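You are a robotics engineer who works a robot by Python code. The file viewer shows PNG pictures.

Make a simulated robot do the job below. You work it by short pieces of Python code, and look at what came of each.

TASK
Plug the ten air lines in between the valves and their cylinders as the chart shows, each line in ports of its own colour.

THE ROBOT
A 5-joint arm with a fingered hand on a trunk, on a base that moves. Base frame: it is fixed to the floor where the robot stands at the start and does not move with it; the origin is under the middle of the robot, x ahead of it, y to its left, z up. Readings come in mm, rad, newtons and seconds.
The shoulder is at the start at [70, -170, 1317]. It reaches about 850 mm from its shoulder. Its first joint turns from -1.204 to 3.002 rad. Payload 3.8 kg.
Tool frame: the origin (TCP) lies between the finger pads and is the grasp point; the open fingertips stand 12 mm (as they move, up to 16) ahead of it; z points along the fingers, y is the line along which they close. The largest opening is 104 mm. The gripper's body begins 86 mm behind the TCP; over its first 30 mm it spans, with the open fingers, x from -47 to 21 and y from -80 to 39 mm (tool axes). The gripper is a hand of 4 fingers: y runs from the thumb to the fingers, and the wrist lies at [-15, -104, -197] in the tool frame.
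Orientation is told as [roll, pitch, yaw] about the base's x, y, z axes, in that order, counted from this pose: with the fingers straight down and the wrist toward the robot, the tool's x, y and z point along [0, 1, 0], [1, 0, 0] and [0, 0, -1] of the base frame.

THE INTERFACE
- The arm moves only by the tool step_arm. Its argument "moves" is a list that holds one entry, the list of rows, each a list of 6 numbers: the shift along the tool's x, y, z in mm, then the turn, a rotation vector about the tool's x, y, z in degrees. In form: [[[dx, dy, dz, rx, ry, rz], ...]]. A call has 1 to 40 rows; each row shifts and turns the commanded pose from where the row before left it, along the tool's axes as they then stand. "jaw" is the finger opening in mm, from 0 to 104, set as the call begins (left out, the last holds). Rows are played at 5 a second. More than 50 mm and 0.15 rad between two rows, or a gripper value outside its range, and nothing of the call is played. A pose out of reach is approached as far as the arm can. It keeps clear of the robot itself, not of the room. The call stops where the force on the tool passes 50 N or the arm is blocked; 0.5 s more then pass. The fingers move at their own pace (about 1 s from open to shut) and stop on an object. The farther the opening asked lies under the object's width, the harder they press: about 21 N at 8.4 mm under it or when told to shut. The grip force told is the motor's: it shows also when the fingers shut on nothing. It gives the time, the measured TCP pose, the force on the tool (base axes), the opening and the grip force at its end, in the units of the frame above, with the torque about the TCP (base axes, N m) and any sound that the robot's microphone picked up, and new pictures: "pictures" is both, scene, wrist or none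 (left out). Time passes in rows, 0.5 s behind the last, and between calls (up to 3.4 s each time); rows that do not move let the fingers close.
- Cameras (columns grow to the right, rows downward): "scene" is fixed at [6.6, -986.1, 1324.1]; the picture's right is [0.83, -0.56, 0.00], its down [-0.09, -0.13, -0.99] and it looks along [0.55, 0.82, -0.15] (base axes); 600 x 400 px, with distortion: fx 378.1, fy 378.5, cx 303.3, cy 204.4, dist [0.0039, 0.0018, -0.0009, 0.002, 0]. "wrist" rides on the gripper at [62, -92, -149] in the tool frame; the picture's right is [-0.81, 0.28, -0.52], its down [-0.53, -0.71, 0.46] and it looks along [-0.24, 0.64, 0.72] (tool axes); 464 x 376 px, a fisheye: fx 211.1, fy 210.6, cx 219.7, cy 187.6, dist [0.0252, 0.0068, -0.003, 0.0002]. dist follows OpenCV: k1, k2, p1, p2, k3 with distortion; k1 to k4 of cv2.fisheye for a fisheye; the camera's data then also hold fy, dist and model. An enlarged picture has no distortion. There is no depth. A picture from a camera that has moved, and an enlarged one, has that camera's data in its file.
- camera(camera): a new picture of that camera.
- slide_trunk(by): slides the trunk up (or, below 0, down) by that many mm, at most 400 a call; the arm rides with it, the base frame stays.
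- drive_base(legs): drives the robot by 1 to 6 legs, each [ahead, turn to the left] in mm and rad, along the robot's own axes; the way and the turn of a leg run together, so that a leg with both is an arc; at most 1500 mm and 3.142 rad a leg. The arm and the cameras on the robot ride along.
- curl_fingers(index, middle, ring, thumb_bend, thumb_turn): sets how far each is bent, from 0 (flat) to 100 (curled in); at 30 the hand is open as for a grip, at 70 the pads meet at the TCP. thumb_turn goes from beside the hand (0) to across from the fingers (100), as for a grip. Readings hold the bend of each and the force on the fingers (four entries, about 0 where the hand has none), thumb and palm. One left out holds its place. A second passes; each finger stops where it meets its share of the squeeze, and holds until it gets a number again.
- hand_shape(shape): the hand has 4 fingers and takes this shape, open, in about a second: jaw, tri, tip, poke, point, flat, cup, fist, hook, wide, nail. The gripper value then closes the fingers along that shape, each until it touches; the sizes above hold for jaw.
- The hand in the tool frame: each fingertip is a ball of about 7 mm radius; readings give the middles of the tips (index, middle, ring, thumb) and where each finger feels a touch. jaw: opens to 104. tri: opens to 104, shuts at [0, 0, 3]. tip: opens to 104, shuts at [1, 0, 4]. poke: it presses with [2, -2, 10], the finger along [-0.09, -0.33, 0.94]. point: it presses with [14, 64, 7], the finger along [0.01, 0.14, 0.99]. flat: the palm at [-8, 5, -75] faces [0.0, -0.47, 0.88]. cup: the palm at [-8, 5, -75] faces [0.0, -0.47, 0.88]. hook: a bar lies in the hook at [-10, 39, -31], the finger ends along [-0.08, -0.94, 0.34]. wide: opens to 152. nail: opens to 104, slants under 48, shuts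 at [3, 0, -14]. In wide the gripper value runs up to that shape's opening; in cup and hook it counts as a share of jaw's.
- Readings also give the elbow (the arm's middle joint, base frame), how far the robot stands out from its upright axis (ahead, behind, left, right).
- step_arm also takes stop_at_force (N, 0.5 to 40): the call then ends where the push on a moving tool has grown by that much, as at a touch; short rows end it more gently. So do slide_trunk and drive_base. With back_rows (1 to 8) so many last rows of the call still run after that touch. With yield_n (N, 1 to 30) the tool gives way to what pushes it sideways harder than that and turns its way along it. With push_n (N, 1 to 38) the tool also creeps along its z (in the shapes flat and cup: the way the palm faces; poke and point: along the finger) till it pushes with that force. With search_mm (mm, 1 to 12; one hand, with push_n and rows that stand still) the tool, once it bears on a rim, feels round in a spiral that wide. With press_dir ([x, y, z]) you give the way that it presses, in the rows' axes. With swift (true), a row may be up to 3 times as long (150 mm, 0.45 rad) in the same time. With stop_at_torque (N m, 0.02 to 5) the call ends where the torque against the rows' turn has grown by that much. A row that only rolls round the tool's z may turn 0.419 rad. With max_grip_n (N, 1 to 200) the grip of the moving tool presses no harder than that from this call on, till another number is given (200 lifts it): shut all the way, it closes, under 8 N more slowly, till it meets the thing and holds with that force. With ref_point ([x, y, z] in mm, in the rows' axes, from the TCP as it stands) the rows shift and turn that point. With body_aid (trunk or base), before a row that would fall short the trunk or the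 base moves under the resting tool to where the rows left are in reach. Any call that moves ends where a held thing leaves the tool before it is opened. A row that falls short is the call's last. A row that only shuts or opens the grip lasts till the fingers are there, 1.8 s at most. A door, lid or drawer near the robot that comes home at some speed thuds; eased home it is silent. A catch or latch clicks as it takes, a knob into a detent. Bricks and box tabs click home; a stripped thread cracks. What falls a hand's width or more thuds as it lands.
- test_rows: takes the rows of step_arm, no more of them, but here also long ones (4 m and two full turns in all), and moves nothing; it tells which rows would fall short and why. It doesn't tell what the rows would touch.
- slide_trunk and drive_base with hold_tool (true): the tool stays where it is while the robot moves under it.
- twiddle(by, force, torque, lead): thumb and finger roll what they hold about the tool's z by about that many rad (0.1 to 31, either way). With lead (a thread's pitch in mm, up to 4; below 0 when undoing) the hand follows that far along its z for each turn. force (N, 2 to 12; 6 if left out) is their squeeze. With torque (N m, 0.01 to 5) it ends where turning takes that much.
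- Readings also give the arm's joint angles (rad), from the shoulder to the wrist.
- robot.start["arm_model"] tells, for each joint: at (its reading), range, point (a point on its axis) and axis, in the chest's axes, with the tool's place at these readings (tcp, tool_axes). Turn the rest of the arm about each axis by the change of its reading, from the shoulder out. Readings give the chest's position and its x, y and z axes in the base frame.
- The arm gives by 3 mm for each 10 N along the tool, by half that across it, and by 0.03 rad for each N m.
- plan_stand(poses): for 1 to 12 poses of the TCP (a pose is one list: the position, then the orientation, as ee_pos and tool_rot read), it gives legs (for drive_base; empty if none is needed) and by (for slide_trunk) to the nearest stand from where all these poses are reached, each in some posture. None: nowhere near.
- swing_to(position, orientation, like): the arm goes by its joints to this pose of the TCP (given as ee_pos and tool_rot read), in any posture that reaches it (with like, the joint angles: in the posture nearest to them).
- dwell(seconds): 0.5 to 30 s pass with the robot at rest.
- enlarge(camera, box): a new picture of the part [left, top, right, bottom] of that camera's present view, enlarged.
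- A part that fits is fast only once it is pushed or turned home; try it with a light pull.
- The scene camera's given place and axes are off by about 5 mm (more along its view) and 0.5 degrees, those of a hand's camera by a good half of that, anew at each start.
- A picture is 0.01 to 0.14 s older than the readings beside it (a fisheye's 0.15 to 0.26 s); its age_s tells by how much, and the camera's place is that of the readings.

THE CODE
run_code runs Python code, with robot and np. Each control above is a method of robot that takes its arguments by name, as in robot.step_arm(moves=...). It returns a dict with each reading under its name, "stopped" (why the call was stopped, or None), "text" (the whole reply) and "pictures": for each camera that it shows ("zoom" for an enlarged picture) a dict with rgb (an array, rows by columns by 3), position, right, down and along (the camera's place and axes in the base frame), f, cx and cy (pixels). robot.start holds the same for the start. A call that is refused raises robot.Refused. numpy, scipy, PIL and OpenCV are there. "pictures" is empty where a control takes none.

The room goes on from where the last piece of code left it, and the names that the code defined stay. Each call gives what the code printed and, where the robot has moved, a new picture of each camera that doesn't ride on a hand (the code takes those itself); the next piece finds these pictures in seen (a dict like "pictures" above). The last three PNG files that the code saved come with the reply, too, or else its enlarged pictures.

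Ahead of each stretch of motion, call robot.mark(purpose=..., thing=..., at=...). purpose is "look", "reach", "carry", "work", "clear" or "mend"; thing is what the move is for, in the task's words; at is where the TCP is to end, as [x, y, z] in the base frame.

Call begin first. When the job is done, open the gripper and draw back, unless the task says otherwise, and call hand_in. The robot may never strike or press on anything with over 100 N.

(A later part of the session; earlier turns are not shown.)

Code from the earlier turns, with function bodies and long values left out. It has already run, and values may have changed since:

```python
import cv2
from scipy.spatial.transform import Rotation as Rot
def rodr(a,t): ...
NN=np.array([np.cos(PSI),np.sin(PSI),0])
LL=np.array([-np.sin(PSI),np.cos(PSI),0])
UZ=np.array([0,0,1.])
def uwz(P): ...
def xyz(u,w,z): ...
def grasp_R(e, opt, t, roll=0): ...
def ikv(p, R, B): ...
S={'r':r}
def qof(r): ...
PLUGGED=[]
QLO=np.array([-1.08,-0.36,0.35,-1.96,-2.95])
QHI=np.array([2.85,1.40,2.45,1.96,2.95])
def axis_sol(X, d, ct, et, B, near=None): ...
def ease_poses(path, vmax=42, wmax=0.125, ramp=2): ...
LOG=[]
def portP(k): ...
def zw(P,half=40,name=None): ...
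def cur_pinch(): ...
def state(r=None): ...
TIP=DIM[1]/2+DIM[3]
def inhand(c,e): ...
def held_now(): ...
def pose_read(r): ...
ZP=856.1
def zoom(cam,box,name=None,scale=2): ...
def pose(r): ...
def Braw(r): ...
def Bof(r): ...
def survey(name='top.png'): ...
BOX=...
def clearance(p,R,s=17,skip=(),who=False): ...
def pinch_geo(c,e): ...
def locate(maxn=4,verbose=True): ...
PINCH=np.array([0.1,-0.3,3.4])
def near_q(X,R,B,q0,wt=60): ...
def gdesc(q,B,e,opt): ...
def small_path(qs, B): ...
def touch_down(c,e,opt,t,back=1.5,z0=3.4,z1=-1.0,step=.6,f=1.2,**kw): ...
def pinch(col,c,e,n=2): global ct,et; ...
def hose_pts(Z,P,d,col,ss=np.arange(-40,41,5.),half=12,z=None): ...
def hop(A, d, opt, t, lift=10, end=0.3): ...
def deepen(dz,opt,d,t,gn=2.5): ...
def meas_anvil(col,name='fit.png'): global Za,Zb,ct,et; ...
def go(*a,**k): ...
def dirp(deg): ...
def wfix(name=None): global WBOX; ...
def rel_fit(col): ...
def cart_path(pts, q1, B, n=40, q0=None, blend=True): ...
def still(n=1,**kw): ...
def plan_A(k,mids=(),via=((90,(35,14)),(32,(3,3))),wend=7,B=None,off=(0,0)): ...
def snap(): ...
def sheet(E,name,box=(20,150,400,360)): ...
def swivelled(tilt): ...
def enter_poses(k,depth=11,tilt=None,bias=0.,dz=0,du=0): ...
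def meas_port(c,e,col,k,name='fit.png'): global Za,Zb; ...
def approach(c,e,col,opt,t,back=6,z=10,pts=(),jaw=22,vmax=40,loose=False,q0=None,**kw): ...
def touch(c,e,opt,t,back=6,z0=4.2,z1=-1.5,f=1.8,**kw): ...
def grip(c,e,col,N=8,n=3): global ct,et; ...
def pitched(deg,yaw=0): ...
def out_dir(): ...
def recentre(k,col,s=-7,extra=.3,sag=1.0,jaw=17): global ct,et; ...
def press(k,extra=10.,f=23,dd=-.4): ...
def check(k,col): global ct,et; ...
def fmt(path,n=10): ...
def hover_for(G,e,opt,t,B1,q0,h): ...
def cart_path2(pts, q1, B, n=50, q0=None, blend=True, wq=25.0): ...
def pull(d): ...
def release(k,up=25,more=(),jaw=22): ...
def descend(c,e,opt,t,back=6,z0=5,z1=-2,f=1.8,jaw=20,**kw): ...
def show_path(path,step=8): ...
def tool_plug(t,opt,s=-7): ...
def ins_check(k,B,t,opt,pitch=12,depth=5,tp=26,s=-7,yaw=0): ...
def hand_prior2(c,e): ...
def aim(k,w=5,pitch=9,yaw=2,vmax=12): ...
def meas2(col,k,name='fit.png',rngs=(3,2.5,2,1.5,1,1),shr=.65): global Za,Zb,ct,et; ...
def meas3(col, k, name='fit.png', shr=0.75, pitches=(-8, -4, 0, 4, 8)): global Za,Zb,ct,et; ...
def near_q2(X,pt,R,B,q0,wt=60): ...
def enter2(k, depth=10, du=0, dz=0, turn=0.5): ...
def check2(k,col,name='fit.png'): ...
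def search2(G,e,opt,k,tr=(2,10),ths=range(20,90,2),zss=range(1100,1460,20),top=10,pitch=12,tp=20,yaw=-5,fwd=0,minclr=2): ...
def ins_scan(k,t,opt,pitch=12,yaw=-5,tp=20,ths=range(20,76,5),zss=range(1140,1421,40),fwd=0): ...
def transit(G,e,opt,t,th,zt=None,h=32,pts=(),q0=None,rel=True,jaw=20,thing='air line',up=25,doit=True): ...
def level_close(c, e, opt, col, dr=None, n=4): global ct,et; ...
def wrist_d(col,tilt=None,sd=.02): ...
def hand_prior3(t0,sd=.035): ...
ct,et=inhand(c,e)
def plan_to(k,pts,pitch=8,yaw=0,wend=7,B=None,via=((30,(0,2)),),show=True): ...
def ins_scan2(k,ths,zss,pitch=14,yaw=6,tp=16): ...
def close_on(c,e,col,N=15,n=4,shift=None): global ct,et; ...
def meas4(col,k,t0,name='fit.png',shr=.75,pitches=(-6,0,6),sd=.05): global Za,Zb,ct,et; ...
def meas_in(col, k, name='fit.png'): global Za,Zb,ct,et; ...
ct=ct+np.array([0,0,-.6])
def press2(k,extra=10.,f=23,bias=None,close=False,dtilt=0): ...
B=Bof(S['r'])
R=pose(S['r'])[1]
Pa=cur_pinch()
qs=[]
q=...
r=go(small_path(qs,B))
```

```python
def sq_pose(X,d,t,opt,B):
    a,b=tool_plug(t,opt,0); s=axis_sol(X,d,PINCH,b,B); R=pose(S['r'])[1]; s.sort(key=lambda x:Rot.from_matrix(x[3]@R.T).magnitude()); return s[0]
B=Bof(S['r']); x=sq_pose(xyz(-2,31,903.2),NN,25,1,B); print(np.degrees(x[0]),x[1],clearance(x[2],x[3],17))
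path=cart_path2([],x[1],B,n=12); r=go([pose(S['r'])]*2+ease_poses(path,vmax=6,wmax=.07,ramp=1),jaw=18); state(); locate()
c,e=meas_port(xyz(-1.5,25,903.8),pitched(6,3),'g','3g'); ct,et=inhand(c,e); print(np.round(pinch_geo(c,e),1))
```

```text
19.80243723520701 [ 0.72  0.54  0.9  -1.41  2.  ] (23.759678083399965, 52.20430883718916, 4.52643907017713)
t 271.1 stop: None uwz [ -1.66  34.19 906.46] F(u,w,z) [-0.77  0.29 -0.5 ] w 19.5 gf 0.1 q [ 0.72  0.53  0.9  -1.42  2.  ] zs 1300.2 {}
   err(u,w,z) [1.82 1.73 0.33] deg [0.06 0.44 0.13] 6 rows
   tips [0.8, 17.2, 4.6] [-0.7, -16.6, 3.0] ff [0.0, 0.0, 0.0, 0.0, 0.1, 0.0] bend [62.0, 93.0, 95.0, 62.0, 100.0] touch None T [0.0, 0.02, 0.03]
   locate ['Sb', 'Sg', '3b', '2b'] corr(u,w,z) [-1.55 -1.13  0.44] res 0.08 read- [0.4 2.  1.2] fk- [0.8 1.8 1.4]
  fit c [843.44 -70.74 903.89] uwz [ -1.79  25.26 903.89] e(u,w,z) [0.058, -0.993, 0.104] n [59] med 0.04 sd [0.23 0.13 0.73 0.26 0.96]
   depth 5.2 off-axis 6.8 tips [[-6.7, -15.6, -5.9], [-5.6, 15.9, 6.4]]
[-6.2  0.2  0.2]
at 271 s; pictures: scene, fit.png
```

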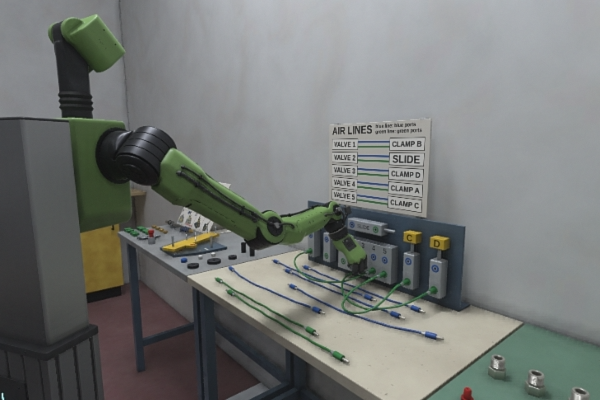

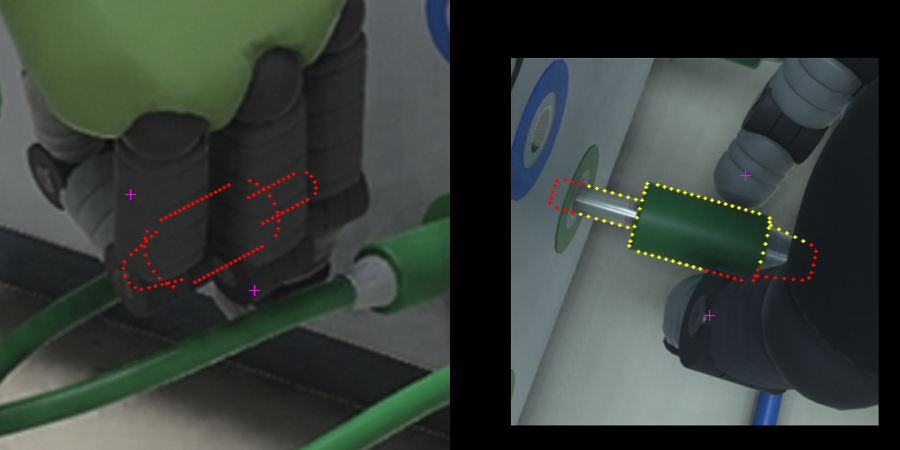

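```python
def seat(k,depth=12,f=8,close=True,N=200,lat=(0,0)):
    # straighten the plug on the port's axis first, then push gently
    c,e=held_now(); s0,y0,d0=pinch_geo(c,e); B=Bof(S['r']); R=pose(S['r'])[1]; q=qof(S['r']); gp=ct+et*s0; X=c+e*s0; qs=[]; dep0=-uwz(c+e*TIP)[1]
    if close:
        o=out_dir(); o=o-e*(o@e); sh=o/np.linalg.norm(o)*(d0+.3)+R[:,1]*y0*.7
        if np.linalg.norm(sh)>.8: q=near_q2(X+sh,gp,R,B,q); gp=gp-R.T@sh
        qs=[q]*4
    A=portP(k)+NN*(dep0-(TIP-s0))+lat[0]*LL+lat[1]*UZ; n=max(2,int(np.ceil((depth-dep0)/2.5)))
    for Xi in [X+(A-X)*.6,A]+[A+NN*(depth-dep0+1.5)*(i+1)/n for i in range(n)]: q=near_q2(Xi,gp,R,B,q); qs.append(q)
    r=go(small_path(qs,B),stop_at_force=f,max_grip_n=N,**(dict(jaw=0) if close else {})); state(); locate(); return gp
gp=seat('3g'); p,R=pose(S['r']); X=p+R@gp; c,e=meas_port(X+6.2*NN,NN,'g','3g'); ct,et=inhand(c,e); print(np.round(pinch_geo(c,e),1))
```

```text
t 273.8 stop: None uwz [ -0.41  27.38 908.42] F(u,w,z) [-2.33  6.29 -0.1 ] w 8.9 gf 21.1 q [ 0.76  0.53  0.84 -1.39  1.98] zs 1301.1 {}
   err(u,w,z) [ 0.38  2.36 -1.6 ] deg [-0.08  0.11 -0.12] 9 rows
   tips [1.4, 10.8, 3.4] [-0.4, -12.7, 2.2] ff [21.1, 0.0, 0.1, 0.0, 18.8, 0.1] bend [66.0, 100.0, 100.0, 66.0, 100.0] touch [[0.2, 7.1, 3.6], None, None, [0.2, -8.0, 3.0]] T [-0.05, 0.08, -0.08]
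   locate ['3b', '2b', '4b', '1b'] corr(u,w,z) [-1.03  1.9   0.06] res 0.09 read- [4.4 1.5 1.2] fk- [3.3 1.1 1.5]
  fit c [846.93 -69.01 905.95] uwz [ -0.46  21.6  905.95] e(u,w,z) [0.014, -1.0, 0.023] n [43] med 0.03 sd [0.24 0.15 0.81 0.35 1.13]
   depth 9.1 off-axis 1.5 tips [[-5.4, -10.2, -3.5], [-7.0, 11.7, 5.2]]
[-6.2  1.   0.5]
at 274 s; pictures: scene, fit.png
```

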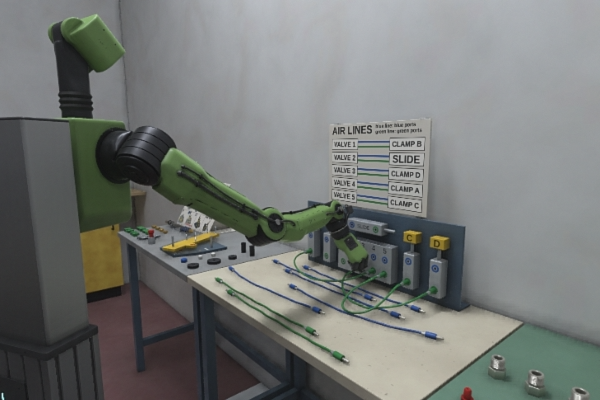

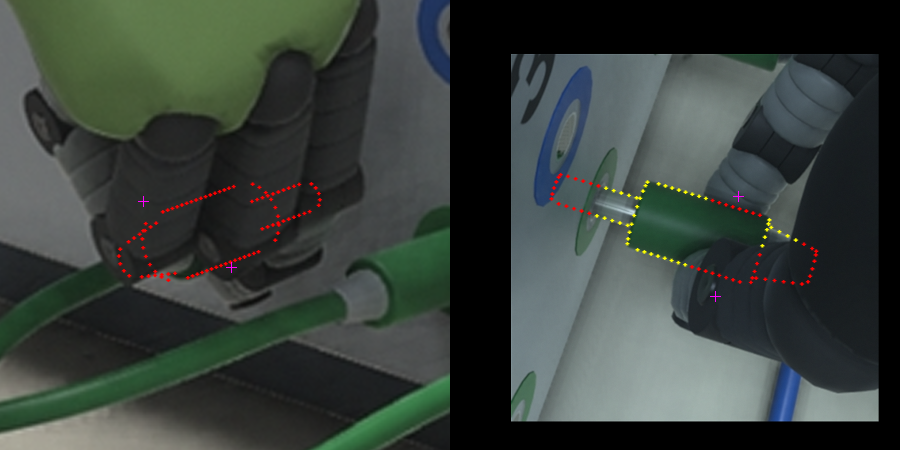

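```python
r=press2('3g',bias=.3,extra=8,f=17)
if r.get('heard')=='snap': r=check2('3g','g')
```

```text
end q [ 0.85  0.53  0.67 -1.29  1.95] clr [10. 56.  5.] (6, 1, 14) hand tilt 24.6
t 275.2 stop: None uwz [  0.83  15.17 907.5 ] F(u,w,z) [-1.55 19.79  0.8 ] w 9.0 gf 21.0 q [ 0.85  0.53  0.68 -1.3   1.95] zs 1301.7 {'heard': 'snap'}
   err(u,w,z) [ 1.81  2.99 -1.31] deg [-0.19  0.32 -0.05] 5 rows
   tips [0.9, 12.5, 3.6] [-3.9, -10.7, 2.6] ff [21.1, 0.0, 0.1, 0.1, 20.6, 0.1] bend [66.0, 100.0, 100.0, 66.0, 100.0] touch [[0.4, 8.3, 3.6], None, None, [-4.0, -5.4, 2.3]] T [0.01, 0.17, -0.16]
t 276.1 stop: None uwz [  2.45  18.67 908.92] F(u,w,z) [-1.39 -9.   -0.9 ] w 9.1 gf 21.0 q [ 0.77  0.53  0.82 -1.36  1.98] zs 1301.1 {}
   err(u,w,z) [  1.52 -11.89   1.38] deg [ 0.44 -0.75  0.47] 3 rows
   tips [0.4, 11.1, 4.7] [-1.3, -10.6, 2.0] ff [20.4, 0.0, 0.0, 0.1, 18.6, 0.1] bend [66.0, 100.0, 100.0, 66.0, 100.0] touch [[1.4, 7.5, 4.2], None, None, [-0.9, -7.1, 2.1]] T [0.0, -0.03, 0.0]
   locate ['Sb', 'Sg', '3b', '2b'] corr(u,w,z) [-2.81 -0.16  0.99] res 0.06 read- [0.7 0.4 0.9] fk- [1.5 1.3 3. ]
  fit c [855.7  -67.37 904.75] uwz [  0.21  12.7  904.75] e(u,w,z) [-0.017, -0.991, 0.132] n [17] med 0.04 sd [0.3  0.29 1.42 0.89 3.2 ]
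   depth 17.7 off-axis 7.6 tips [[-3.7, -9.3, -2.2], [-5.6, 10.2, 7.5]]
at 276 s; pictures: scene, fit.png
```

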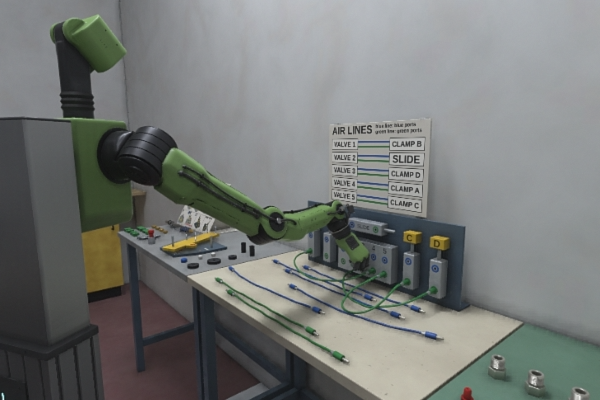

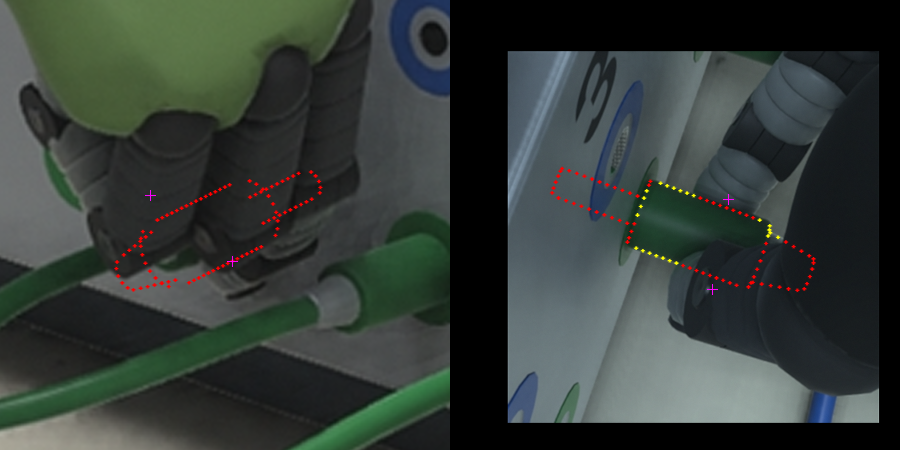

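```python
PLUGGED.append('3g'); Zs=survey(); Za=zoom('scene',[250,235,470,382],'a.png')
```

```text
at 276 s; pictures: top.png, a.png
```

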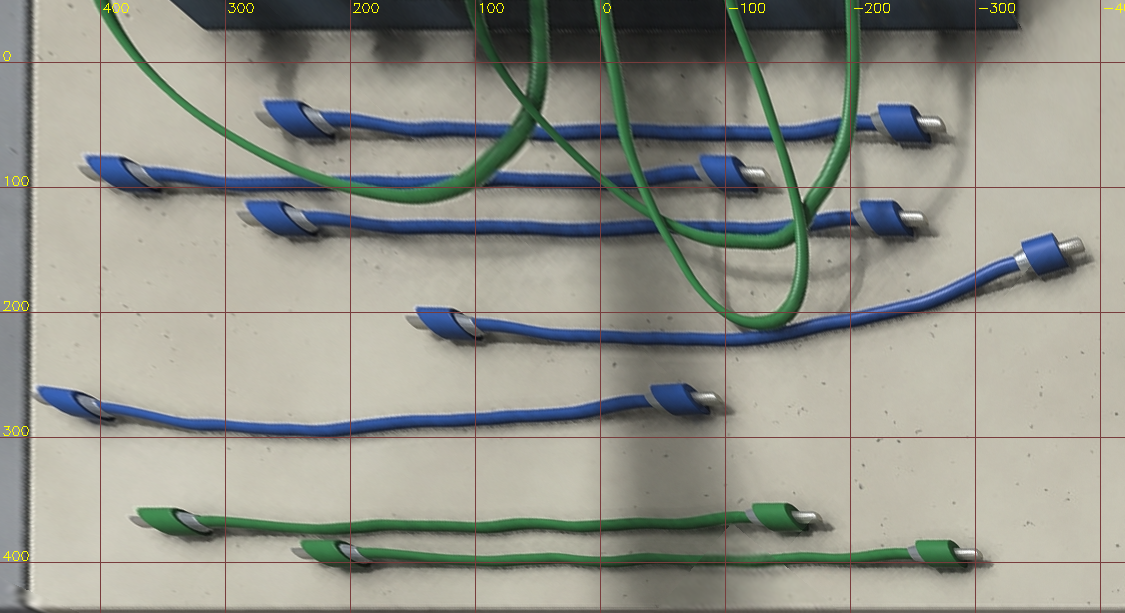

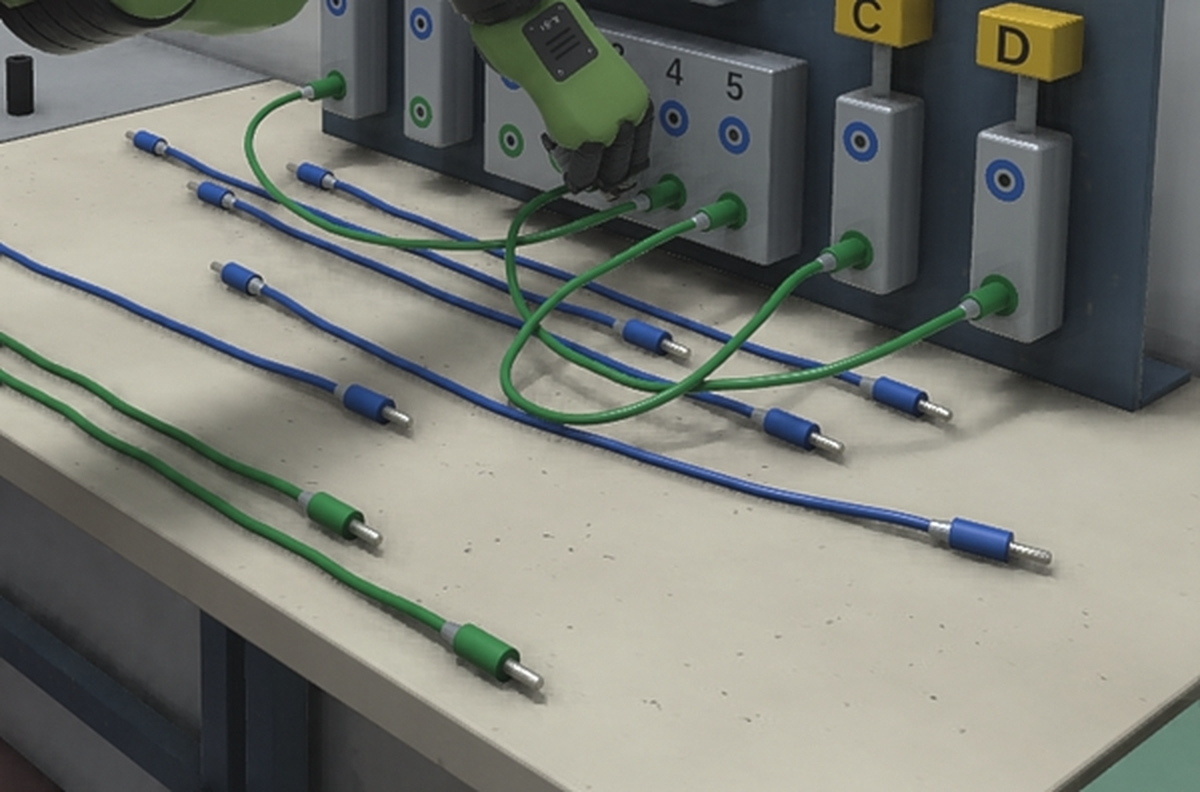

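```python
import inspect
survey()
```

```text
at 276 s; pictures: top.png
```

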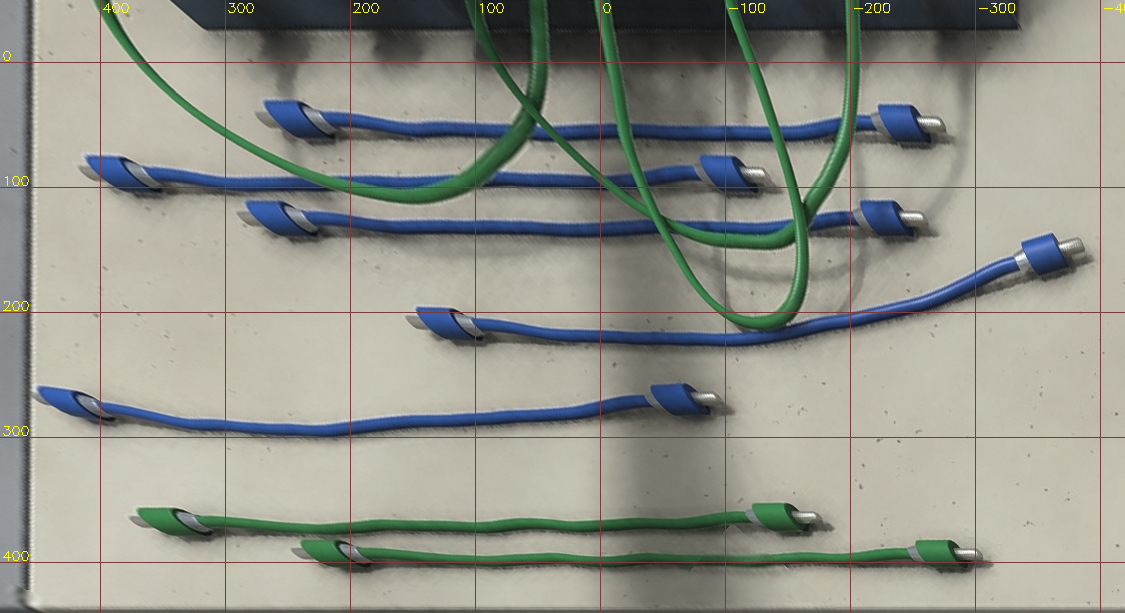

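```python
Z=zoom('scene',[150,130,560,400])
from PIL import Image
Image.fromarray(Z['rgb']).resize((1230,810),Image.LANCZOS).save('sc.png')
```

```text
at 276 s; pictures: sc.png
```

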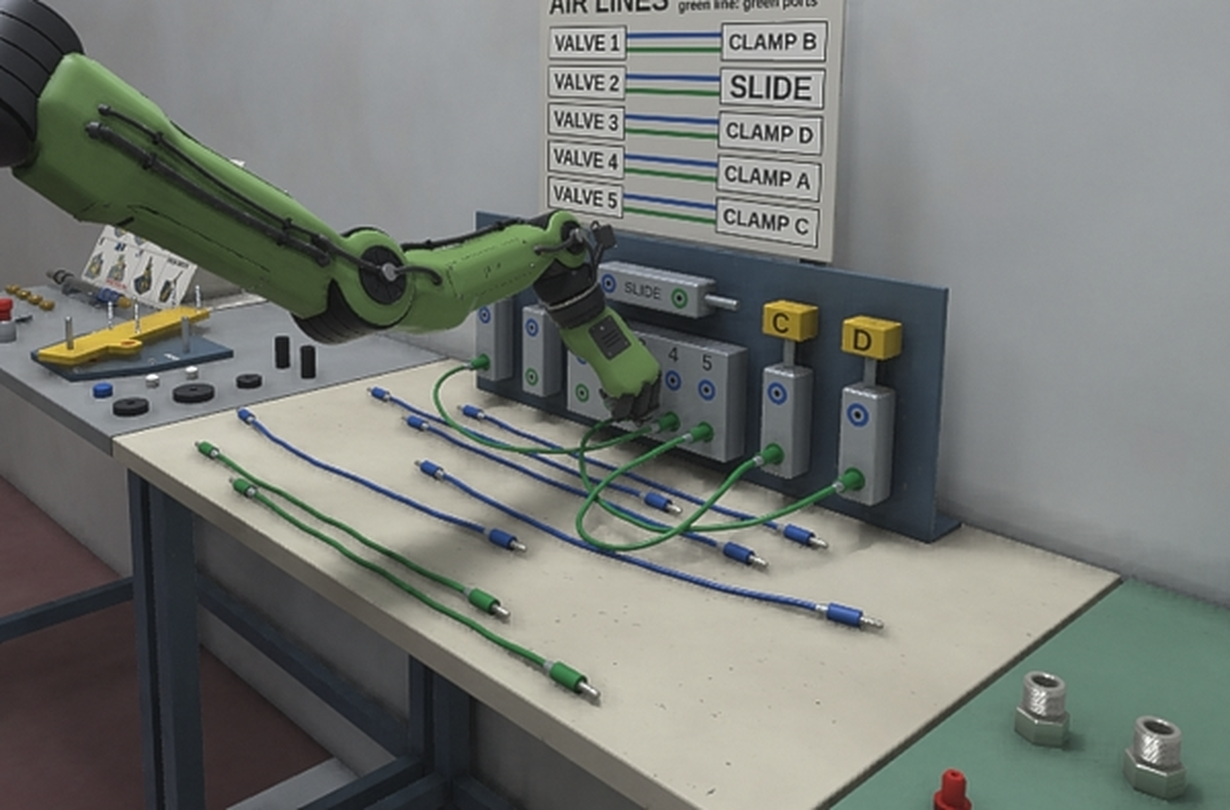

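```python
print(QLO,QHI,qof(S['r']),ct,et,Braw(S['r']),PINCH)
for j in robot.start['arm_model']['joints'] if 'joints' in robot.start['arm_model'] else [robot.start['arm_model']]: print(j)
print(BOX)
print('L5r A'); search2(xyz(-355,155,ZP),dirp(-160),1,None,ths=range(-30,100,2),top=4)
print('L6r A'); search2(xyz(-75,270,ZP),dirp(-175),1,None,ths=range(-30,100,2),top=4)
print('L9r A'); search2(xyz(-147,366,ZP),dirp(-180),1,None,ths=range(-30,100,2),top=4)
```

```text
[-1.08 -0.36  0.35 -1.96 -2.95] [2.85 1.4  2.45 1.96 2.95] [ 0.77  0.53  0.82 -1.36  1.98] [ 6.02 -0.12  5.77] [ 0.92 -0.02  0.4 ] [  32.    -15.3     0.64 1301.1 ] [ 0.1 -0.3  3.4]
{'at': [2.21657, 0.87493, 0.0, 0.35483, 0.0, -1.92562, -0.87493], 'range': [[-1.15192, 2.96706], [-0.40143, 2.56563], [0.0, 0.0], [0.03491, 2.51327], [0.0, 0.0], [-2.00713, 2.00713], [-3.00197, 3.00197]], 'point': [[69.9, -100.0, 0.1], [69.9, -169.2, 0.1], [122.1, -247.3, 39.4], [225.9, -429.7, 154.8], [272.5, -502.9, 194.6], [324.7, -641.6, 317.9], [357.8, -641.6, 273.9]], 'axis': [[0.0, -1.0, 0.0003], [0.6018, -0.0002, -0.7986], [0.0, 0.0, 0.0], [-0.613, -0.6411, -0.4617], [0.0, 0.0, 0.0], [-0.613, -0.6411, -0.4617], [0.6018, -0.0002, -0.7986]], 'slides': [False, False, False, False, False, False, False], 'tcp': [429.2, -626.7, 120.6], 'tool_axes': [[0.0001, 1.0, -0.0002], [1.0, -0.0001, 0.0], [0.0, -0.0002, -1.0]]}
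[(-120, 120, 882, 1004, 0), (-72, 72, 1026, 1068, 0), (-125, -70, 1041, 1054, -12), (-330, 330, 800, 1420, -37), (250, 290, 885, 995, 0), (160, 200, 885, 995, 0), (-200, -160, 885, 995, 0), (-290, -250, 885, 995, 0), (245, 295, 1025, 1062, 0), (155, 205, 1025, 1062, 0), (-205, -155, 1025, 1062, 0), (-295, -245, 1025, 1062, 0), (263, 277, 990, 1030, -12), (173, 187, 990, 1030, -12), (-187, -173, 990, 1030, -12), (-277, -263, 990, 1030, -12)]
L5r A
0 pick stands
L6r A
0 pick stands
L9r A
0 pick stands
at 276 s; pictures: none, as the robot has not moved
```

```python
print(len(LOG),type(LOG[0]))
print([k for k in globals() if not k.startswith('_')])
print(S['r']['text'])
print(uwz(np.array([32,-15,0])),uwz(np.array([70,-170,0])))
x=LOG[5]; print(x.keys() if isinstance(x,dict) else x)
```

```text
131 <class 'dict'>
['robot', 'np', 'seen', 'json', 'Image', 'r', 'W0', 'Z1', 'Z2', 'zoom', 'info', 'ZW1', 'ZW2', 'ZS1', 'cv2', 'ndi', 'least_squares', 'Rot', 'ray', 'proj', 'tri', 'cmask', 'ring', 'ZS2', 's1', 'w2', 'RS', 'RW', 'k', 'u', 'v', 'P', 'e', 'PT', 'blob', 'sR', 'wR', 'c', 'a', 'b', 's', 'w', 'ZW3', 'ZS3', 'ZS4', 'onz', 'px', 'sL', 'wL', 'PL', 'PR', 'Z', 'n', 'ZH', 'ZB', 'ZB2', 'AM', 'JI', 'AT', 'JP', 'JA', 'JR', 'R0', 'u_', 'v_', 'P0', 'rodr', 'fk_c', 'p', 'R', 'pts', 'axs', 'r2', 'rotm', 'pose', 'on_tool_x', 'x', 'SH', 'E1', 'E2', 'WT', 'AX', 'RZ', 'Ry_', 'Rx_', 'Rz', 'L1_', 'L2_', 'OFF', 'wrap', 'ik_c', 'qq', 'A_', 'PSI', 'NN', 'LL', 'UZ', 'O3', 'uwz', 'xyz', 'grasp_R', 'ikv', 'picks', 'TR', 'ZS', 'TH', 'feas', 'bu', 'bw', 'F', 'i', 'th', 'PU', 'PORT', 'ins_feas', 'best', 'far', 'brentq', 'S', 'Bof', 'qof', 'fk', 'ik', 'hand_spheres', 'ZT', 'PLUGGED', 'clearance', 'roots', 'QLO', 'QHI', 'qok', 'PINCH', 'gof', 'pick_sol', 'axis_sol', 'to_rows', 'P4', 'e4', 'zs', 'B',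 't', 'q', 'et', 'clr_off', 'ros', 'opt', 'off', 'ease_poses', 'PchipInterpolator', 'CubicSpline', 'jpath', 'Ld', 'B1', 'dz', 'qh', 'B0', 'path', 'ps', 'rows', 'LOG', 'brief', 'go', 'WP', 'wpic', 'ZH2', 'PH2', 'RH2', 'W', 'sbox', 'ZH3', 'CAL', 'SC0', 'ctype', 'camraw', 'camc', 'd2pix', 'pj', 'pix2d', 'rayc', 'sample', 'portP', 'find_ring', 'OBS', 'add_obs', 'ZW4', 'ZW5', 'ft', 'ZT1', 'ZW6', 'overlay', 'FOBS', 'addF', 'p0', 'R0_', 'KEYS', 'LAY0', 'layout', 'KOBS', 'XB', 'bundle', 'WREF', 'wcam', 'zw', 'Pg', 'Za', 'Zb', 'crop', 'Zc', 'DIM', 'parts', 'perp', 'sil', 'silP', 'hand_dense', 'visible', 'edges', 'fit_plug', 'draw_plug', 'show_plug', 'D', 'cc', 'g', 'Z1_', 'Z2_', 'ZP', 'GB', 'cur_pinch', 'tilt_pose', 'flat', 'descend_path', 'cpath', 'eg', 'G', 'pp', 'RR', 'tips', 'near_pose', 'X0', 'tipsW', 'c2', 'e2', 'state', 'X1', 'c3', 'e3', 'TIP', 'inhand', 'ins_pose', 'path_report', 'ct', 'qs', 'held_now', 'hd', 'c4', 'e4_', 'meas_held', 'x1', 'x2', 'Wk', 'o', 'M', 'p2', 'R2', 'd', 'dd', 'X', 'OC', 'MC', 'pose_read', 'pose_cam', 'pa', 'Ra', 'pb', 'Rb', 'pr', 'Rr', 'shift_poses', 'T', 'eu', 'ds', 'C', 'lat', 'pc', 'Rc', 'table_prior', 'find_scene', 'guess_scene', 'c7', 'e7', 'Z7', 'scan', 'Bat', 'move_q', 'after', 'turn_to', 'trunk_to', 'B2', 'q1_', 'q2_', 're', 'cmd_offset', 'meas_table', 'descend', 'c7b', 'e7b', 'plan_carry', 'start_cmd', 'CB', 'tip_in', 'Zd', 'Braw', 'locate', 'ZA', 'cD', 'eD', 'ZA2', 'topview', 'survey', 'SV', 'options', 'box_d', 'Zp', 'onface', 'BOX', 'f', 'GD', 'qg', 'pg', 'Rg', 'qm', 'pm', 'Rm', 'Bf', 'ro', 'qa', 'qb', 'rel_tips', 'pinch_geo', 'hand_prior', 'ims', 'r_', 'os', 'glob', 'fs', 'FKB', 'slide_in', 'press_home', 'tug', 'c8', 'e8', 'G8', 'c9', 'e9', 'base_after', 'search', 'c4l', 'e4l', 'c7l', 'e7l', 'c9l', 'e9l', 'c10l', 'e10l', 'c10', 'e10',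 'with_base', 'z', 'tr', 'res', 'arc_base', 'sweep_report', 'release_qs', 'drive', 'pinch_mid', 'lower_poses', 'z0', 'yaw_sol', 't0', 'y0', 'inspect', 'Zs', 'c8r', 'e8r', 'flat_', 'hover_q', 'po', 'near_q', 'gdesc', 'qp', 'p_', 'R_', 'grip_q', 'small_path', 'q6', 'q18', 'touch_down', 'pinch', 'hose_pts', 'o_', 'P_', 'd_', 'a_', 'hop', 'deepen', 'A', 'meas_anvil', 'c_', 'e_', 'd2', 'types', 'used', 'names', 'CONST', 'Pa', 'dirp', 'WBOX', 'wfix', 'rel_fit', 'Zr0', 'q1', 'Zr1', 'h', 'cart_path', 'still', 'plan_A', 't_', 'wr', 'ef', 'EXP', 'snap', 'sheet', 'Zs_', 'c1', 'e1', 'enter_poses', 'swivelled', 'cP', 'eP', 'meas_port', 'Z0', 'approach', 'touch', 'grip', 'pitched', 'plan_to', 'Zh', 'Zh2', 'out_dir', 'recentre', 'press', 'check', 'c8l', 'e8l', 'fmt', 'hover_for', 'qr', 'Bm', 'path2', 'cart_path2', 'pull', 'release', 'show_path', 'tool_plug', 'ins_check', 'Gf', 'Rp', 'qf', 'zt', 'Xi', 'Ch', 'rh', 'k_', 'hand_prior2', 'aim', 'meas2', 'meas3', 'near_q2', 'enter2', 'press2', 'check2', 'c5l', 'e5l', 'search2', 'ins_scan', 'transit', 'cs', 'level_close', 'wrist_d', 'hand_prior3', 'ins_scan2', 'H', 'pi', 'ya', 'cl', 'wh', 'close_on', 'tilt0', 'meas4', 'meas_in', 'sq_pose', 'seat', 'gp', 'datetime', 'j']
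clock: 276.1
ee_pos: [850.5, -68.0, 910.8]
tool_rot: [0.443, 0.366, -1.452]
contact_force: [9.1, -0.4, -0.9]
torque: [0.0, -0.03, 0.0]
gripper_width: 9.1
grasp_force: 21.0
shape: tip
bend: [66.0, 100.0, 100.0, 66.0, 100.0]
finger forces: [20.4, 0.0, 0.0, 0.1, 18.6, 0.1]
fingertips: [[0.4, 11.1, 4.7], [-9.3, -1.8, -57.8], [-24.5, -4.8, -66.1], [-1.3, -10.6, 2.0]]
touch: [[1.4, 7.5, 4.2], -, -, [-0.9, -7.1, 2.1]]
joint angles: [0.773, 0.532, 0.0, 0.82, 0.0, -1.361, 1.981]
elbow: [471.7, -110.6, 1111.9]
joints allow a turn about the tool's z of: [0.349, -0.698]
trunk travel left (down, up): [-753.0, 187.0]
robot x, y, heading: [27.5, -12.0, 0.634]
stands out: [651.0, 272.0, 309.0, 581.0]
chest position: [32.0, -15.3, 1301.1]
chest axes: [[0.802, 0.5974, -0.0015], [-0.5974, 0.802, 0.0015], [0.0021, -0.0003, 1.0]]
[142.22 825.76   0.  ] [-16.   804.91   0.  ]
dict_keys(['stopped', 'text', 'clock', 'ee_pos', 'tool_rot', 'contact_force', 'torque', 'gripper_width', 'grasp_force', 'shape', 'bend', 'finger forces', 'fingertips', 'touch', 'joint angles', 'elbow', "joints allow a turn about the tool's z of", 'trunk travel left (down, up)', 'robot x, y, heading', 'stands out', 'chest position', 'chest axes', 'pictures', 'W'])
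at 276 s; pictures: none, as the robot has not moved
```

```python
for i,r in enumerate(LOG):
    p,R=pose_read(r); tc=[np.round(x,1).tolist() if x is not None else None for x in (r['touch'][0],r['touch'][3])]
    print(i,f"{r['clock']:.0f}",r['shape'],'uwz',np.round(uwz(p+R@PINCH)).astype(int),'tz',np.round(np.degrees(np.arccos(-R[2,2]))),'w',r['gripper_width'],'g',r['grasp_force'],'ff',r['finger forces'][0],r['finger forces'][4],('tip z %.1f %.1f'%(r['fingertips'][0][2],r['fingertips'][3][2])),tc if tc[0] or tc[1] else '',r.get('heard',''))
```

```text
Traceback (most recent call last):
  File "code208", line 3, in <module>
    p,R=pose_read(r); tc=[np.round(x,1).tolist() if x is not None else None for x in (r['touch'][0],r['touch'][3])]
                                                                                      ~^^^^^^^^^
KeyError: 'touch'
at 276 s; pictures: none, as the robot has not moved
```

```python
for i,r_ in enumerate(LOG):
    p,R=pose_read(r_); ff=r_.get('finger forces',[0]*6)
    print(i,f"{r_['clock']:.0f}",r_.get('shape'),np.round(uwz(p+R@PINCH)).astype(int).tolist(),'tz%.0f'%np.degrees(np.arccos(-R[2,2])),'w',r_['gripper_width'],'g',r_['grasp_force'],ff[0],ff[4],r_.get('heard',''))
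```

```text
0 5 tip [-509, 616, 955] tz54 w 32.0 g 0.1 0.0 0.0 
1 9 tip [-151, 156, 867] tz41 w 25.8 g 0.0 0.0 0.1 
2 10 tip [-150, 157, 858] tz40 w 23.3 g 5.8 1.7 1.3 
3 11 tip [-149, 155, 859] tz40 w 23.3 g 0.5 4.0 2.2 
4 13 tip [-150, 155, 858] tz40 w 14.2 g 20.8 22.2 17.0 
5 17 tip [-271, 42, 906] tz89 w 11.5 g 9.2 8.1 7.7 
6 19 tip [-266, 37, 907] tz91 w 11.6 g 9.5 7.2 7.0 
7 21 tip [-262, 29, 907] tz90 w 11.6 g 9.6 7.0 6.8 
8 24 tip [-265, 18, 907] tz90 w 11.1 g 21.0 17.0 19.9 
9 26 tip [-264, 12, 908] tz89 w 12.1 g 20.8 17.4 22.1 snap
10 27 tip [-263, 12, 907] tz89 w 11.9 g 21.3 15.2 17.0 
11 28 tip [-261, 18, 905] tz90 w 7.6 g 4.8 1.4 5.2 
12 32 tip [-108, 207, 967] tz74 w 23.0 g 0.1 0.1 0.0 
13 33 tip [-218, 278, 967] tz74 w 23.0 g 0.0 0.0 0.1 
14 34 nail [-218, 278, 967] tz74 w 97.2 g 0.0 0.0 0.0 
15 41 nail [-164, 297, 933] tz41 w 22.7 g 0.0 0.0 0.0 
16 42 tip [-164, 297, 933] tz41 w 92.9 g 0.0 0.0 0.0 
17 43 tip [-164, 299, 887] tz41 w 102.1 g 0.0 0.0 0.0 
18 45 tip [-162, 297, 858] tz36 w 25.8 g 7.3 8.7 5.7 
19 47 tip [-160, 296, 859] tz36 w 15.7 g 11.9 12.0 8.4 
20 52 tip [-176, 43, 904] tz75 w 7.5 g 5.0 4.5 4.2 
21 54 tip [-172, 33, 908] tz75 w 9.7 g 8.2 5.4 5.1 
22 56 tip [-166, 26, 910] tz74 w 8.8 g 5.7 0.0 0.0 
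23 64 tip [-322, 185, 978] tz43 w 25.0 g 0.1 0.1 0.1 
24 65 tip [-186, 66, 977] tz43 w 25.0 g 0.0 0.1 0.0 
25 67 tip [-196, 31, 878] tz38 w 24.4 g 0.1 0.1 0.0 
26 68 tip [-200, 28, 862] tz38 w 24.4 g 0.0 0.1 0.1 
27 70 tip [-199, 28, 862] tz38 w 8.7 g 8.4 6.9 6.7 
28 71 tip [-197, 29, 860] tz38 w 12.2 g 1.4 4.1 1.6 
29 73 tip [-197, 29, 860] tz37 w 9.3 g 3.2 4.7 3.5 
30 75 tip [-180, 37, 911] tz43 w 8.1 g 3.8 3.8 3.7 
31 76 tip [-179, 30, 909] tz43 w 8.1 g 4.3 3.8 3.8 
32 81 tip [-198, 32, 878] tz39 w 23.6 g 0.0 0.0 0.0 
33 82 tip [-199, 31, 861] tz38 w 23.6 g 0.1 0.0 0.0 
34 84 tip [-199, 32, 861] tz39 w 8.1 g 20.4 18.9 19.3 
35 86 tip [-180, 39, 911] tz45 w 8.0 g 21.1 18.9 19.3 
36 88 tip [-179, 26, 908] tz45 w 7.4 g 21.0 19.2 20.9 
37 90 tip [-181, 12, 909] tz45 w 8.3 g 20.7 20.2 22.6 snap
38 91 tip [-179, 13, 909] tz45 w 8.3 g 21.1 20.3 20.3 
39 92 tip [-180, 14, 908] tz45 w 8.3 g 21.0 19.6 19.8 
40 97 tip [-59, 123, 955] tz53 w 23.0 g 0.2 0.1 0.1 
41 100 tip [-321, 338, 953] tz53 w 23.0 g 0.2 0.0 0.1 
42 101 tip [-320, 339, 882] tz53 w 23.0 g 0.0 0.0 0.0 
43 102 tip [-321, 339, 859] tz51 w 23.0 g 0.0 0.0 0.1 
44 104 tip [-321, 340, 859] tz51 w 21.5 g 0.1 0.0 0.3 
45 105 tip [-321, 340, 859] tz51 w 9.0 g 9.4 13.5 12.1 
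46 107 tip [-412, 305, 861] tz54 w 8.8 g 9.8 9.4 9.4 
47 109 tip [-410, 303, 889] tz58 w 21.5 g 0.0 0.0 0.1 
48 111 tip [-411, 302, 987] tz58 w 21.5 g 0.2 0.1 0.0 
49 114 tip [-120, 389, 893] tz19 w 21.5 g 0.2 0.0 0.1 
50 116 tip [137, 317, 891] tz19 w 21.5 g 0.0 0.0 0.0 
51 118 tip [134, 319, 864] tz26 w 21.5 g 0.0 0.0 0.0 
52 119 tip [135, 319, 860] tz27 w 24.0 g 0.1 0.0 0.5 
53 120 tip [135, 319, 860] tz27 w 9.8 g 9.5 12.1 12.7 
54 122 tip [139, 269, 865] tz36 w 10.9 g 11.7 9.5 9.6 
55 124 tip [139, 269, 863] tz36 w 8.9 g 3.0 2.5 2.7 
56 125 tip [139, 286, 863] tz33 w 8.9 g 2.5 2.5 2.4 
57 127 tip [161, 281, 867] tz27 w 7.4 g 3.7 1.6 1.1 
58 128 tip [159, 280, 876] tz26 w 26.8 g 0.1 0.0 0.0 
59 130 tip [155, 278, 886] tz35 w 28.4 g 0.1 0.0 0.0 
60 131 tip [153, 278, 866] tz35 w 28.4 g 0.1 0.0 0.1 
61 132 tip [156, 278, 859] tz35 w 28.9 g 0.1 0.0 0.6 
62 133 tip [156, 278, 860] tz35 w 9.4 g 0.1 1.2 2.4 
63 134 tip [155, 279, 861] tz35 w 2.2 g 21.1 20.7 15.2 
64 136 tip [155, 266, 888] tz28 w 3.2 g 9.2 10.8 11.2 
65 139 tip [-91, 38, 907] tz33 w 2.9 g 9.2 15.0 14.5 
66 142 tip [-18, 25, 877] tz27 w 19.2 g 0.1 0.0 0.0 
67 144 tip [-24, 31, 861] tz27 w 18.2 g 0.0 0.0 0.0 
68 145 tip [-25, 32, 859] tz27 w 21.9 g 0.1 0.0 0.0 
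69 147 tip [-24, 33, 860] tz27 w 9.1 g 8.0 7.7 7.8 
70 148 tip [-23, 33, 866] tz27 w 9.2 g 8.1 7.6 7.7 
71 148 tip [-23, 33, 866] tz27 w 9.2 g 7.4 7.5 7.8 
72 149 tip [-23, 33, 866] tz27 w 9.2 g 8.0 7.5 7.7 
73 150 tip [-23, 33, 866] tz27 w 9.2 g 8.3 7.5 7.6 
74 150 tip [-23, 33, 866] tz27 w 9.2 g 8.0 7.6 7.8 
75 152 tip [-90, 41, 911] tz30 w 9.2 g 8.0 7.5 7.9 
76 156 tip [-89, 26, 913] tz24 w 8.2 g 5.2 2.3 2.4 
77 158 tip [-90, 24, 901] tz26 w 23.8 g 0.0 0.1 0.1 
78 159 tip [-90, 26, 903] tz26 w 11.4 g 21.4 18.9 18.8 
79 161 tip [-92, 9, 906] tz26 w 9.2 g 21.3 17.3 20.2 
80 162 tip [-92, 5, 906] tz26 w 9.2 g 21.1 23.8 19.0 snap
81 163 tip [-91, 9, 906] tz26 w 9.4 g 20.7 18.3 17.7 
82 169 tip [-95, 109, 959] tz59 w 23.4 g 0.0 0.0 0.0 
83 171 tip [-400, 301, 957] tz59 w 23.4 g 0.0 0.0 0.0 
84 173 tip [-407, 303, 867] tz49 w 23.4 g 0.1 0.0 0.0 
85 174 tip [-405, 302, 858] tz46 w 23.4 g 0.1 0.0 0.3 
86 176 tip [-406, 303, 858] tz46 w 11.5 g 3.9 4.6 3.2 
87 180 tip [-45, 45, 905] tz70 w 11.4 g 4.2 4.8 4.6 
88 182 tip [-41, 29, 909] tz65 w 10.6 g 8.6 7.8 7.4 
89 184 tip [-44, 29, 908] tz65 w 16.2 g 0.1 0.1 0.0 
90 186 tip [-46, 15, 906] tz65 w 8.0 g 21.1 23.3 23.2 snap
91 187 tip [-47, 16, 906] tz65 w 7.2 g 20.7 22.2 21.2 
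92 188 tip [-47, 18, 908] tz66 w 6.4 g 20.7 19.3 18.8 
93 191 tip [-16, 61, 955] tz65 w 24.7 g 0.1 0.0 0.1 
94 192 tip [-16, 62, 984] tz65 w 24.7 g 0.1 0.0 0.1 
95 196 tip [-96, 391, 889] tz16 w 24.7 g 0.1 0.0 0.0 
96 199 tip [246, 342, 890] tz16 w 24.7 g 0.0 0.0 0.0 
97 201 tip [246, 342, 860] tz24 w 18.2 g 0.2 0.6 0.3 
98 203 tip [247, 342, 860] tz24 w 9.6 g 4.5 3.1 3.4 
99 203 tip [247, 342, 861] tz24 w 9.6 g 4.6 3.1 3.3 
100 204 tip [247, 342, 860] tz24 w 9.9 g 6.5 5.7 5.8 
101 208 tip [267, 45, 902] tz41 w 0.0 g 7.4 0.1 0.0 
102 210 tip [325, 56, 903] tz41 w 0.0 g 14.8 0.1 0.0 
103 213 tip [324, 63, 863] tz7 w 18.0 g 0.2 0.0 0.0 
104 215 tip [324, 60, 860] tz9 w 18.4 g 0.1 0.4 0.0 
105 216 tip [303, 76, 859] tz6 w 18.2 g 0.0 0.4 0.0 
106 218 tip [302, 76, 860] tz6 w 5.1 g 21.4 20.5 20.1 
107 221 tip [270, 43, 898] tz32 w 3.8 g 21.0 21.5 21.4 
108 222 tip [270, 38, 906] tz25 w 3.8 g 20.5 21.4 21.3 
109 233 tip [270, 27, 907] tz26 w 4.1 g 21.1 22.4 21.3 
110 235 tip [271, 14, 910] tz28 w 4.2 g 21.1 22.8 21.5 snap
111 236 tip [270, 15, 909] tz28 w 4.4 g 21.2 22.1 21.7 
112 241 tip [421, 256, 893] tz4 w 21.3 g 0.0 0.0 0.0 
113 243 tip [89, 193, 894] tz4 w 21.3 g 0.0 0.0 0.1 
114 245 tip [84, 187, 866] tz5 w 18.4 g 0.1 0.0 0.0 
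115 247 tip [80, 189, 860] tz4 w 21.5 g 0.1 0.6 0.1 
116 249 tip [81, 189, 860] tz3 w 5.3 g 21.1 20.4 21.3 
117 251 tip [82, 188, 859] tz3 w 14.8 g 0.0 0.0 3.7 
118 253 tip [82, 188, 859] tz3 w 3.9 g 21.2 21.0 21.2 
119 254 tip [81, 189, 867] tz4 w 3.2 g 20.9 19.7 19.8 
120 255 tip [75, 188, 865] tz9 w 3.1 g 15.1 15.1 16.3 
121 258 tip [76, 187, 859] tz9 w 13.7 g 0.0 0.0 0.7 
122 260 tip [76, 188, 860] tz9 w 4.4 g 15.0 15.0 14.1 
123 263 tip [-3, 40, 901] tz27 w 4.1 g 14.6 14.5 13.9 
124 265 tip [-2, 30, 907] tz28 w 3.7 g 14.9 14.7 14.3 
125 267 tip [-3, 15, 908] tz32 w 3.9 g 21.0 19.5 21.2 
126 268 tip [-3, 17, 909] tz32 w 3.9 g 21.0 23.7 18.1 
127 271 tip [0, 31, 905] tz31 w 19.5 g 0.1 0.0 0.1 
128 274 tip [1, 23, 907] tz32 w 8.9 g 21.1 21.1 18.8 
129 275 tip [1, 12, 908] tz33 w 9.0 g 21.0 21.1 20.6 snap
130 276 tip [2, 16, 908] tz32 w 9.1 g 21.0 20.4 18.6
at 276 s; pictures: none, as the robot has not moved
```

```python
def nstands(G,e,opt,tr,ths=range(-10,100,3),zss=range(1100,1481,20),rolls=(0,)):
    B0=Braw(S['r']); ts=np.radians(np.arange(tr[0],tr[1]+.1,1)); TH=np.radians(np.array(list(ths))); Zs=np.array(list(zss),float); out=[]
    for ro in rolls:
        Rs=np.array([grasp_R(e,opt,t,np.radians(ro)) for t in ts]); ps=G-Rs@PINCH
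        q,g,ok,ez=ikv(ps[None,None],Rs[None,None],(B0[0],B0[1],TH[:,None,None],Zs[None,:,None])); ok=ok&(q[...,1]<1.35)&(q[...,0]>-1.02)&(abs(q[...,3])<1.9)&(q[...,2]>.45)
        m=(g[...,1:]*g[...,:-1]<=0)&ok[...,1:]&(abs(g[...,1:]-g[...,:-1])<.1)
        for i,j,l in zip(*np.nonzero(m)): out.append((np.degrees(TH[i]),Zs[j],np.degrees(ts[l+1]),ro,*q[i,j,l+1]))
    return np.array(out)
for opt,tr in ((1,(0,16)),(-1,(0,16))):
  for pos in [(-250,350),(0,350),(200,330),(60,100)]:
    print('opt',opt,pos,' '.join(f'{d}:{len(nstands(xyz(*pos,ZP),dirp(d),opt,tr))}' for d in range(-180,180,15)))
print(LOG[15]['fingertips'],LOG[15]['bend'],LOG[13]['fingertips'],LOG[122]['fingertips'],LOG[122]['touch'])
```

```text
opt 1 (-250, 350) -180:0 -165:4 -150:9 -135:12 -120:12 -105:12 -90:12 -75:32 -60:71 -45:122 -30:23 -15:5 0:9 15:21 30:26 45:26 60:5 75:0 90:0 105:0 120:0 135:0 150:0 165:0
opt 1 (0, 350) -180:2 -165:0 -150:1 -135:2 -120:7 -105:12 -90:18 -75:29 -60:52 -45:42 -30:25 -15:162 0:117 15:9 30:9 45:15 60:18 75:14 90:2 105:0 120:0 135:0 150:0 165:0
opt 1 (200, 330) -180:0 -165:1 -150:0 -135:0 -120:1 -105:5 -90:9 -75:15 -60:23 -45:38 -30:45 -15:30 0:40 15:180 30:38 45:9 60:9 75:18 90:6 105:0 120:0 135:0 150:0 165:0
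opt 1 (60, 100) -180:0 -165:0 -150:0 -135:0 -120:4 -105:3 -90:5 -75:8 -60:13 -45:24 -30:57 -15:121 0:100 15:9 30:10 45:12 60:7 75:2 90:0 105:0 120:0 135:0 150:0 165:0
opt -1 (-250, 350) -180:9 -165:11 -150:21 -135:29 -120:26 -105:6 -90:0 -75:0 -60:0 -45:0 -30:0 -15:0 0:0 15:1 30:1 45:1 60:5 75:4 90:9 105:14 120:34 135:62 150:140 165:93
opt -1 (0, 350) -180:92 -165:189 -150:34 -135:17 -120:16 -105:14 -90:12 -75:5 -60:0 -45:0 -30:0 -15:0 0:0 15:0 30:4 45:5 60:3 75:4 90:6 105:5 120:6 135:11 150:34 165:35
opt -1 (200, 330) -180:31 -165:44 -150:178 -135:158 -120:21 -105:16 -90:18 -75:11 -60:1 -45:0 -30:0 -15:0 0:0 15:0 30:0 45:3 60:5 75:3 90:3 105:3 120:6 135:4 150:8 165:19
opt -1 (60, 100) -180:111 -165:135 -150:49 -135:15 -120:20 -105:17 -90:8 -75:2 -60:0 -45:0 -30:0 -15:0 0:0 15:0 30:0 45:0 60:0 75:3 90:9 105:15 120:24 135:37 150:54 165:74
[[1.7, 18.4, -12.8], [-9.6, -3.6, -46.7], [-25.0, -6.4, -54.3], [2.5, -19.1, -14.9]] [71.0, 93.0, 95.0, 50.0, 100.0] [[0.0, 18.2, 4.0], [-9.6, -3.6, -46.7], [-25.0, -6.4, -54.3], [0.4, -19.9, 2.7]] [[2.0, 10.0, 5.3], [-8.8, -3.8, -57.7], [-24.7, -6.6, -64.2], [-0.3, -13.3, 3.3]] [[0.2, 6.3, 5.1], None, None, [0.7, -9.7, 4.5]]
at 276 s; pictures: none, as the robot has not moved
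```

```python
np.set_printoptions(linewidth=200,suppress=True)
for nm,pos,d in (('L5r',(-355,155),-160),('L3r',(-232,127),-168),('L6r',(-75,270),-168),('L9r',(-147,366),-168),('L10r',(-275,395),-168)):
    o=nstands(xyz(*pos,ZP),dirp(d),1,(2,14),rolls=(-6,0,6),ths=range(-10,100,2)); print(nm,len(o)); 
    if len(o): print(np.round(o[::max(1,len(o)//6)],2))
for k in ('Db','4b','1b'):
    print(k,'B t=16'); ins_scan(k,16,-1,pitch=8,yaw=0,tp=16,ths=range(10,86,10),zss=range(1060,1421,60))
```

```text
L5r 0
L3r 0
L6r 0
L9r 2
[[  14.   1440.      4.      0.      0.55    0.25    0.67   -1.85    2.89]
 [  10.   1440.      3.      6.      0.49    0.2     0.83   -1.84    2.88]]
L10r 26
[[  16.   1420.      8.     -6.      0.55    0.46    0.53   -1.8     2.75]
 [  10.   1420.      6.      0.      0.54    0.4     0.67   -1.81    2.72]
 [  14.   1440.     11.      0.      0.47    0.43    0.66   -1.74    2.82]
 [   6.   1400.      8.      6.      0.45    0.36    0.95   -1.89    2.74]
 [   8.   1420.     10.      6.      0.43    0.37    0.9    -1.81    2.79]
 [  10.   1420.     13.      6.      0.38    0.4     0.95   -1.82    2.84]
 [  12.   1480.     11.      6.      0.52    0.38    0.49   -1.5     2.83]]
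Db B t=16
                1060          1120          1180          1240          1300          1360          1420
4b B t=16
                1060          1120          1180          1240          1300          1360          1420
th  40             .             . r-49 e0.5 c-11             .             .             .             .
th  50             .             . r-60 e0.7 c-11 r-61 e0.6 c-11             .             .             .
th  60             .             . r-75 e0.8 c-11 r-74 e0.7 c-11             .             .             .
th  70             .             . r-93 e0.8 c-11 r-88 e0.6 c-11             .             .             .
1b B t=16
                1060          1120          1180          1240          1300          1360          1420
th  50             .             .             . r-50 e0.5 c-8             .             .             .
th  60             .             .             . r-60 e0.6 c-8 r-59 e0.5 c-8             .             .
th  70             .             .             . r-71 e0.6 c-8             .             .             .
at 276 s; pictures: none, as the robot has not moved
```

```python
import os,glob
print(sorted(glob.glob('*.png')))
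for i in (13,14,15,16,122): print(i,list(LOG[i]['pictures'].keys()),type(LOG[i].get('W')), LOG[i]['fingertips'],LOG[i]['bend'])
ims=[]
for i in (13,15,122):
    W_=LOG[i].get('W') or LOG[i]['pictures'].get('wrist')
    if W_ is not None:
        im=W_['rgb']; ims.append(cv2.resize(im,(im.shape[1]*3//2,im.shape[0]*3//2),interpolation=cv2.INTER_CUBIC))
if ims: Image.fromarray(np.hstack(ims)).save('cmp.png')
```

```text
['a.png', 'b.png', 'c.png', 'chart.png', 'fit.png', 'fit0.png', 'fit2.png', 'lines.png', 'panel.png', 'sc.png', 'top.png', 'w.png']
13 ['scene'] <class 'dict'> [[0.0, 18.2, 4.0], [-9.6, -3.6, -46.7], [-25.0, -6.4, -54.3], [0.4, -19.9, 2.7]] [61.0, 93.0, 95.0, 63.0, 100.0]
14 [] <class 'dict'> [[0.0, 59.4, 3.5], [-9.6, -3.6, -46.7], [-25.0, -6.4, -54.3], [-0.7, -57.4, 1.6]] [30.0, 93.0, 95.0, 35.0, 98.0]
15 ['wrist'] <class 'NoneType'> [[1.7, 18.4, -12.8], [-9.6, -3.6, -46.7], [-25.0, -6.4, -54.3], [2.5, -19.1, -14.9]] [71.0, 93.0, 95.0, 50.0, 100.0]
16 [] <class 'dict'> [[0.0, 56.5, 2.8], [-9.6, -3.6, -46.7], [-25.0, -6.4, -54.3], [0.6, -58.0, 2.3]] [32.0, 93.0, 95.0, 34.0, 97.0]
122 ['wrist'] <class 'NoneType'> [[2.0, 10.0, 5.3], [-8.8, -3.8, -57.7], [-24.7, -6.6, -64.2], [-0.3, -13.3, 3.3]] [66.0, 99.0, 100.0, 66.0, 100.0]
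at 276 s; pictures: none, as the robot has not moved
```

```python
print(len(ims),[x.shape for x in ims]); print(os.path.exists('cmp.png'))
if ims: Image.fromarray(np.hstack(ims)).save('cmp2.png')
```

```text
3 [(564, 696, 3), (564, 696, 3), (564, 696, 3)]
True
at 276 s; pictures: none, as the robot has not moved
```

View /tmp/cmp2.png

```text
The path /tmp/cmp2.png does not exist. Please provide a valid path.
```

```python
print(os.getcwd())
Image.fromarray(np.hstack([x[100:500,100:600] for x in ims])).save('a.png')
```

```text
/workdir/runs/start0
at 276 s; pictures: a.png
```

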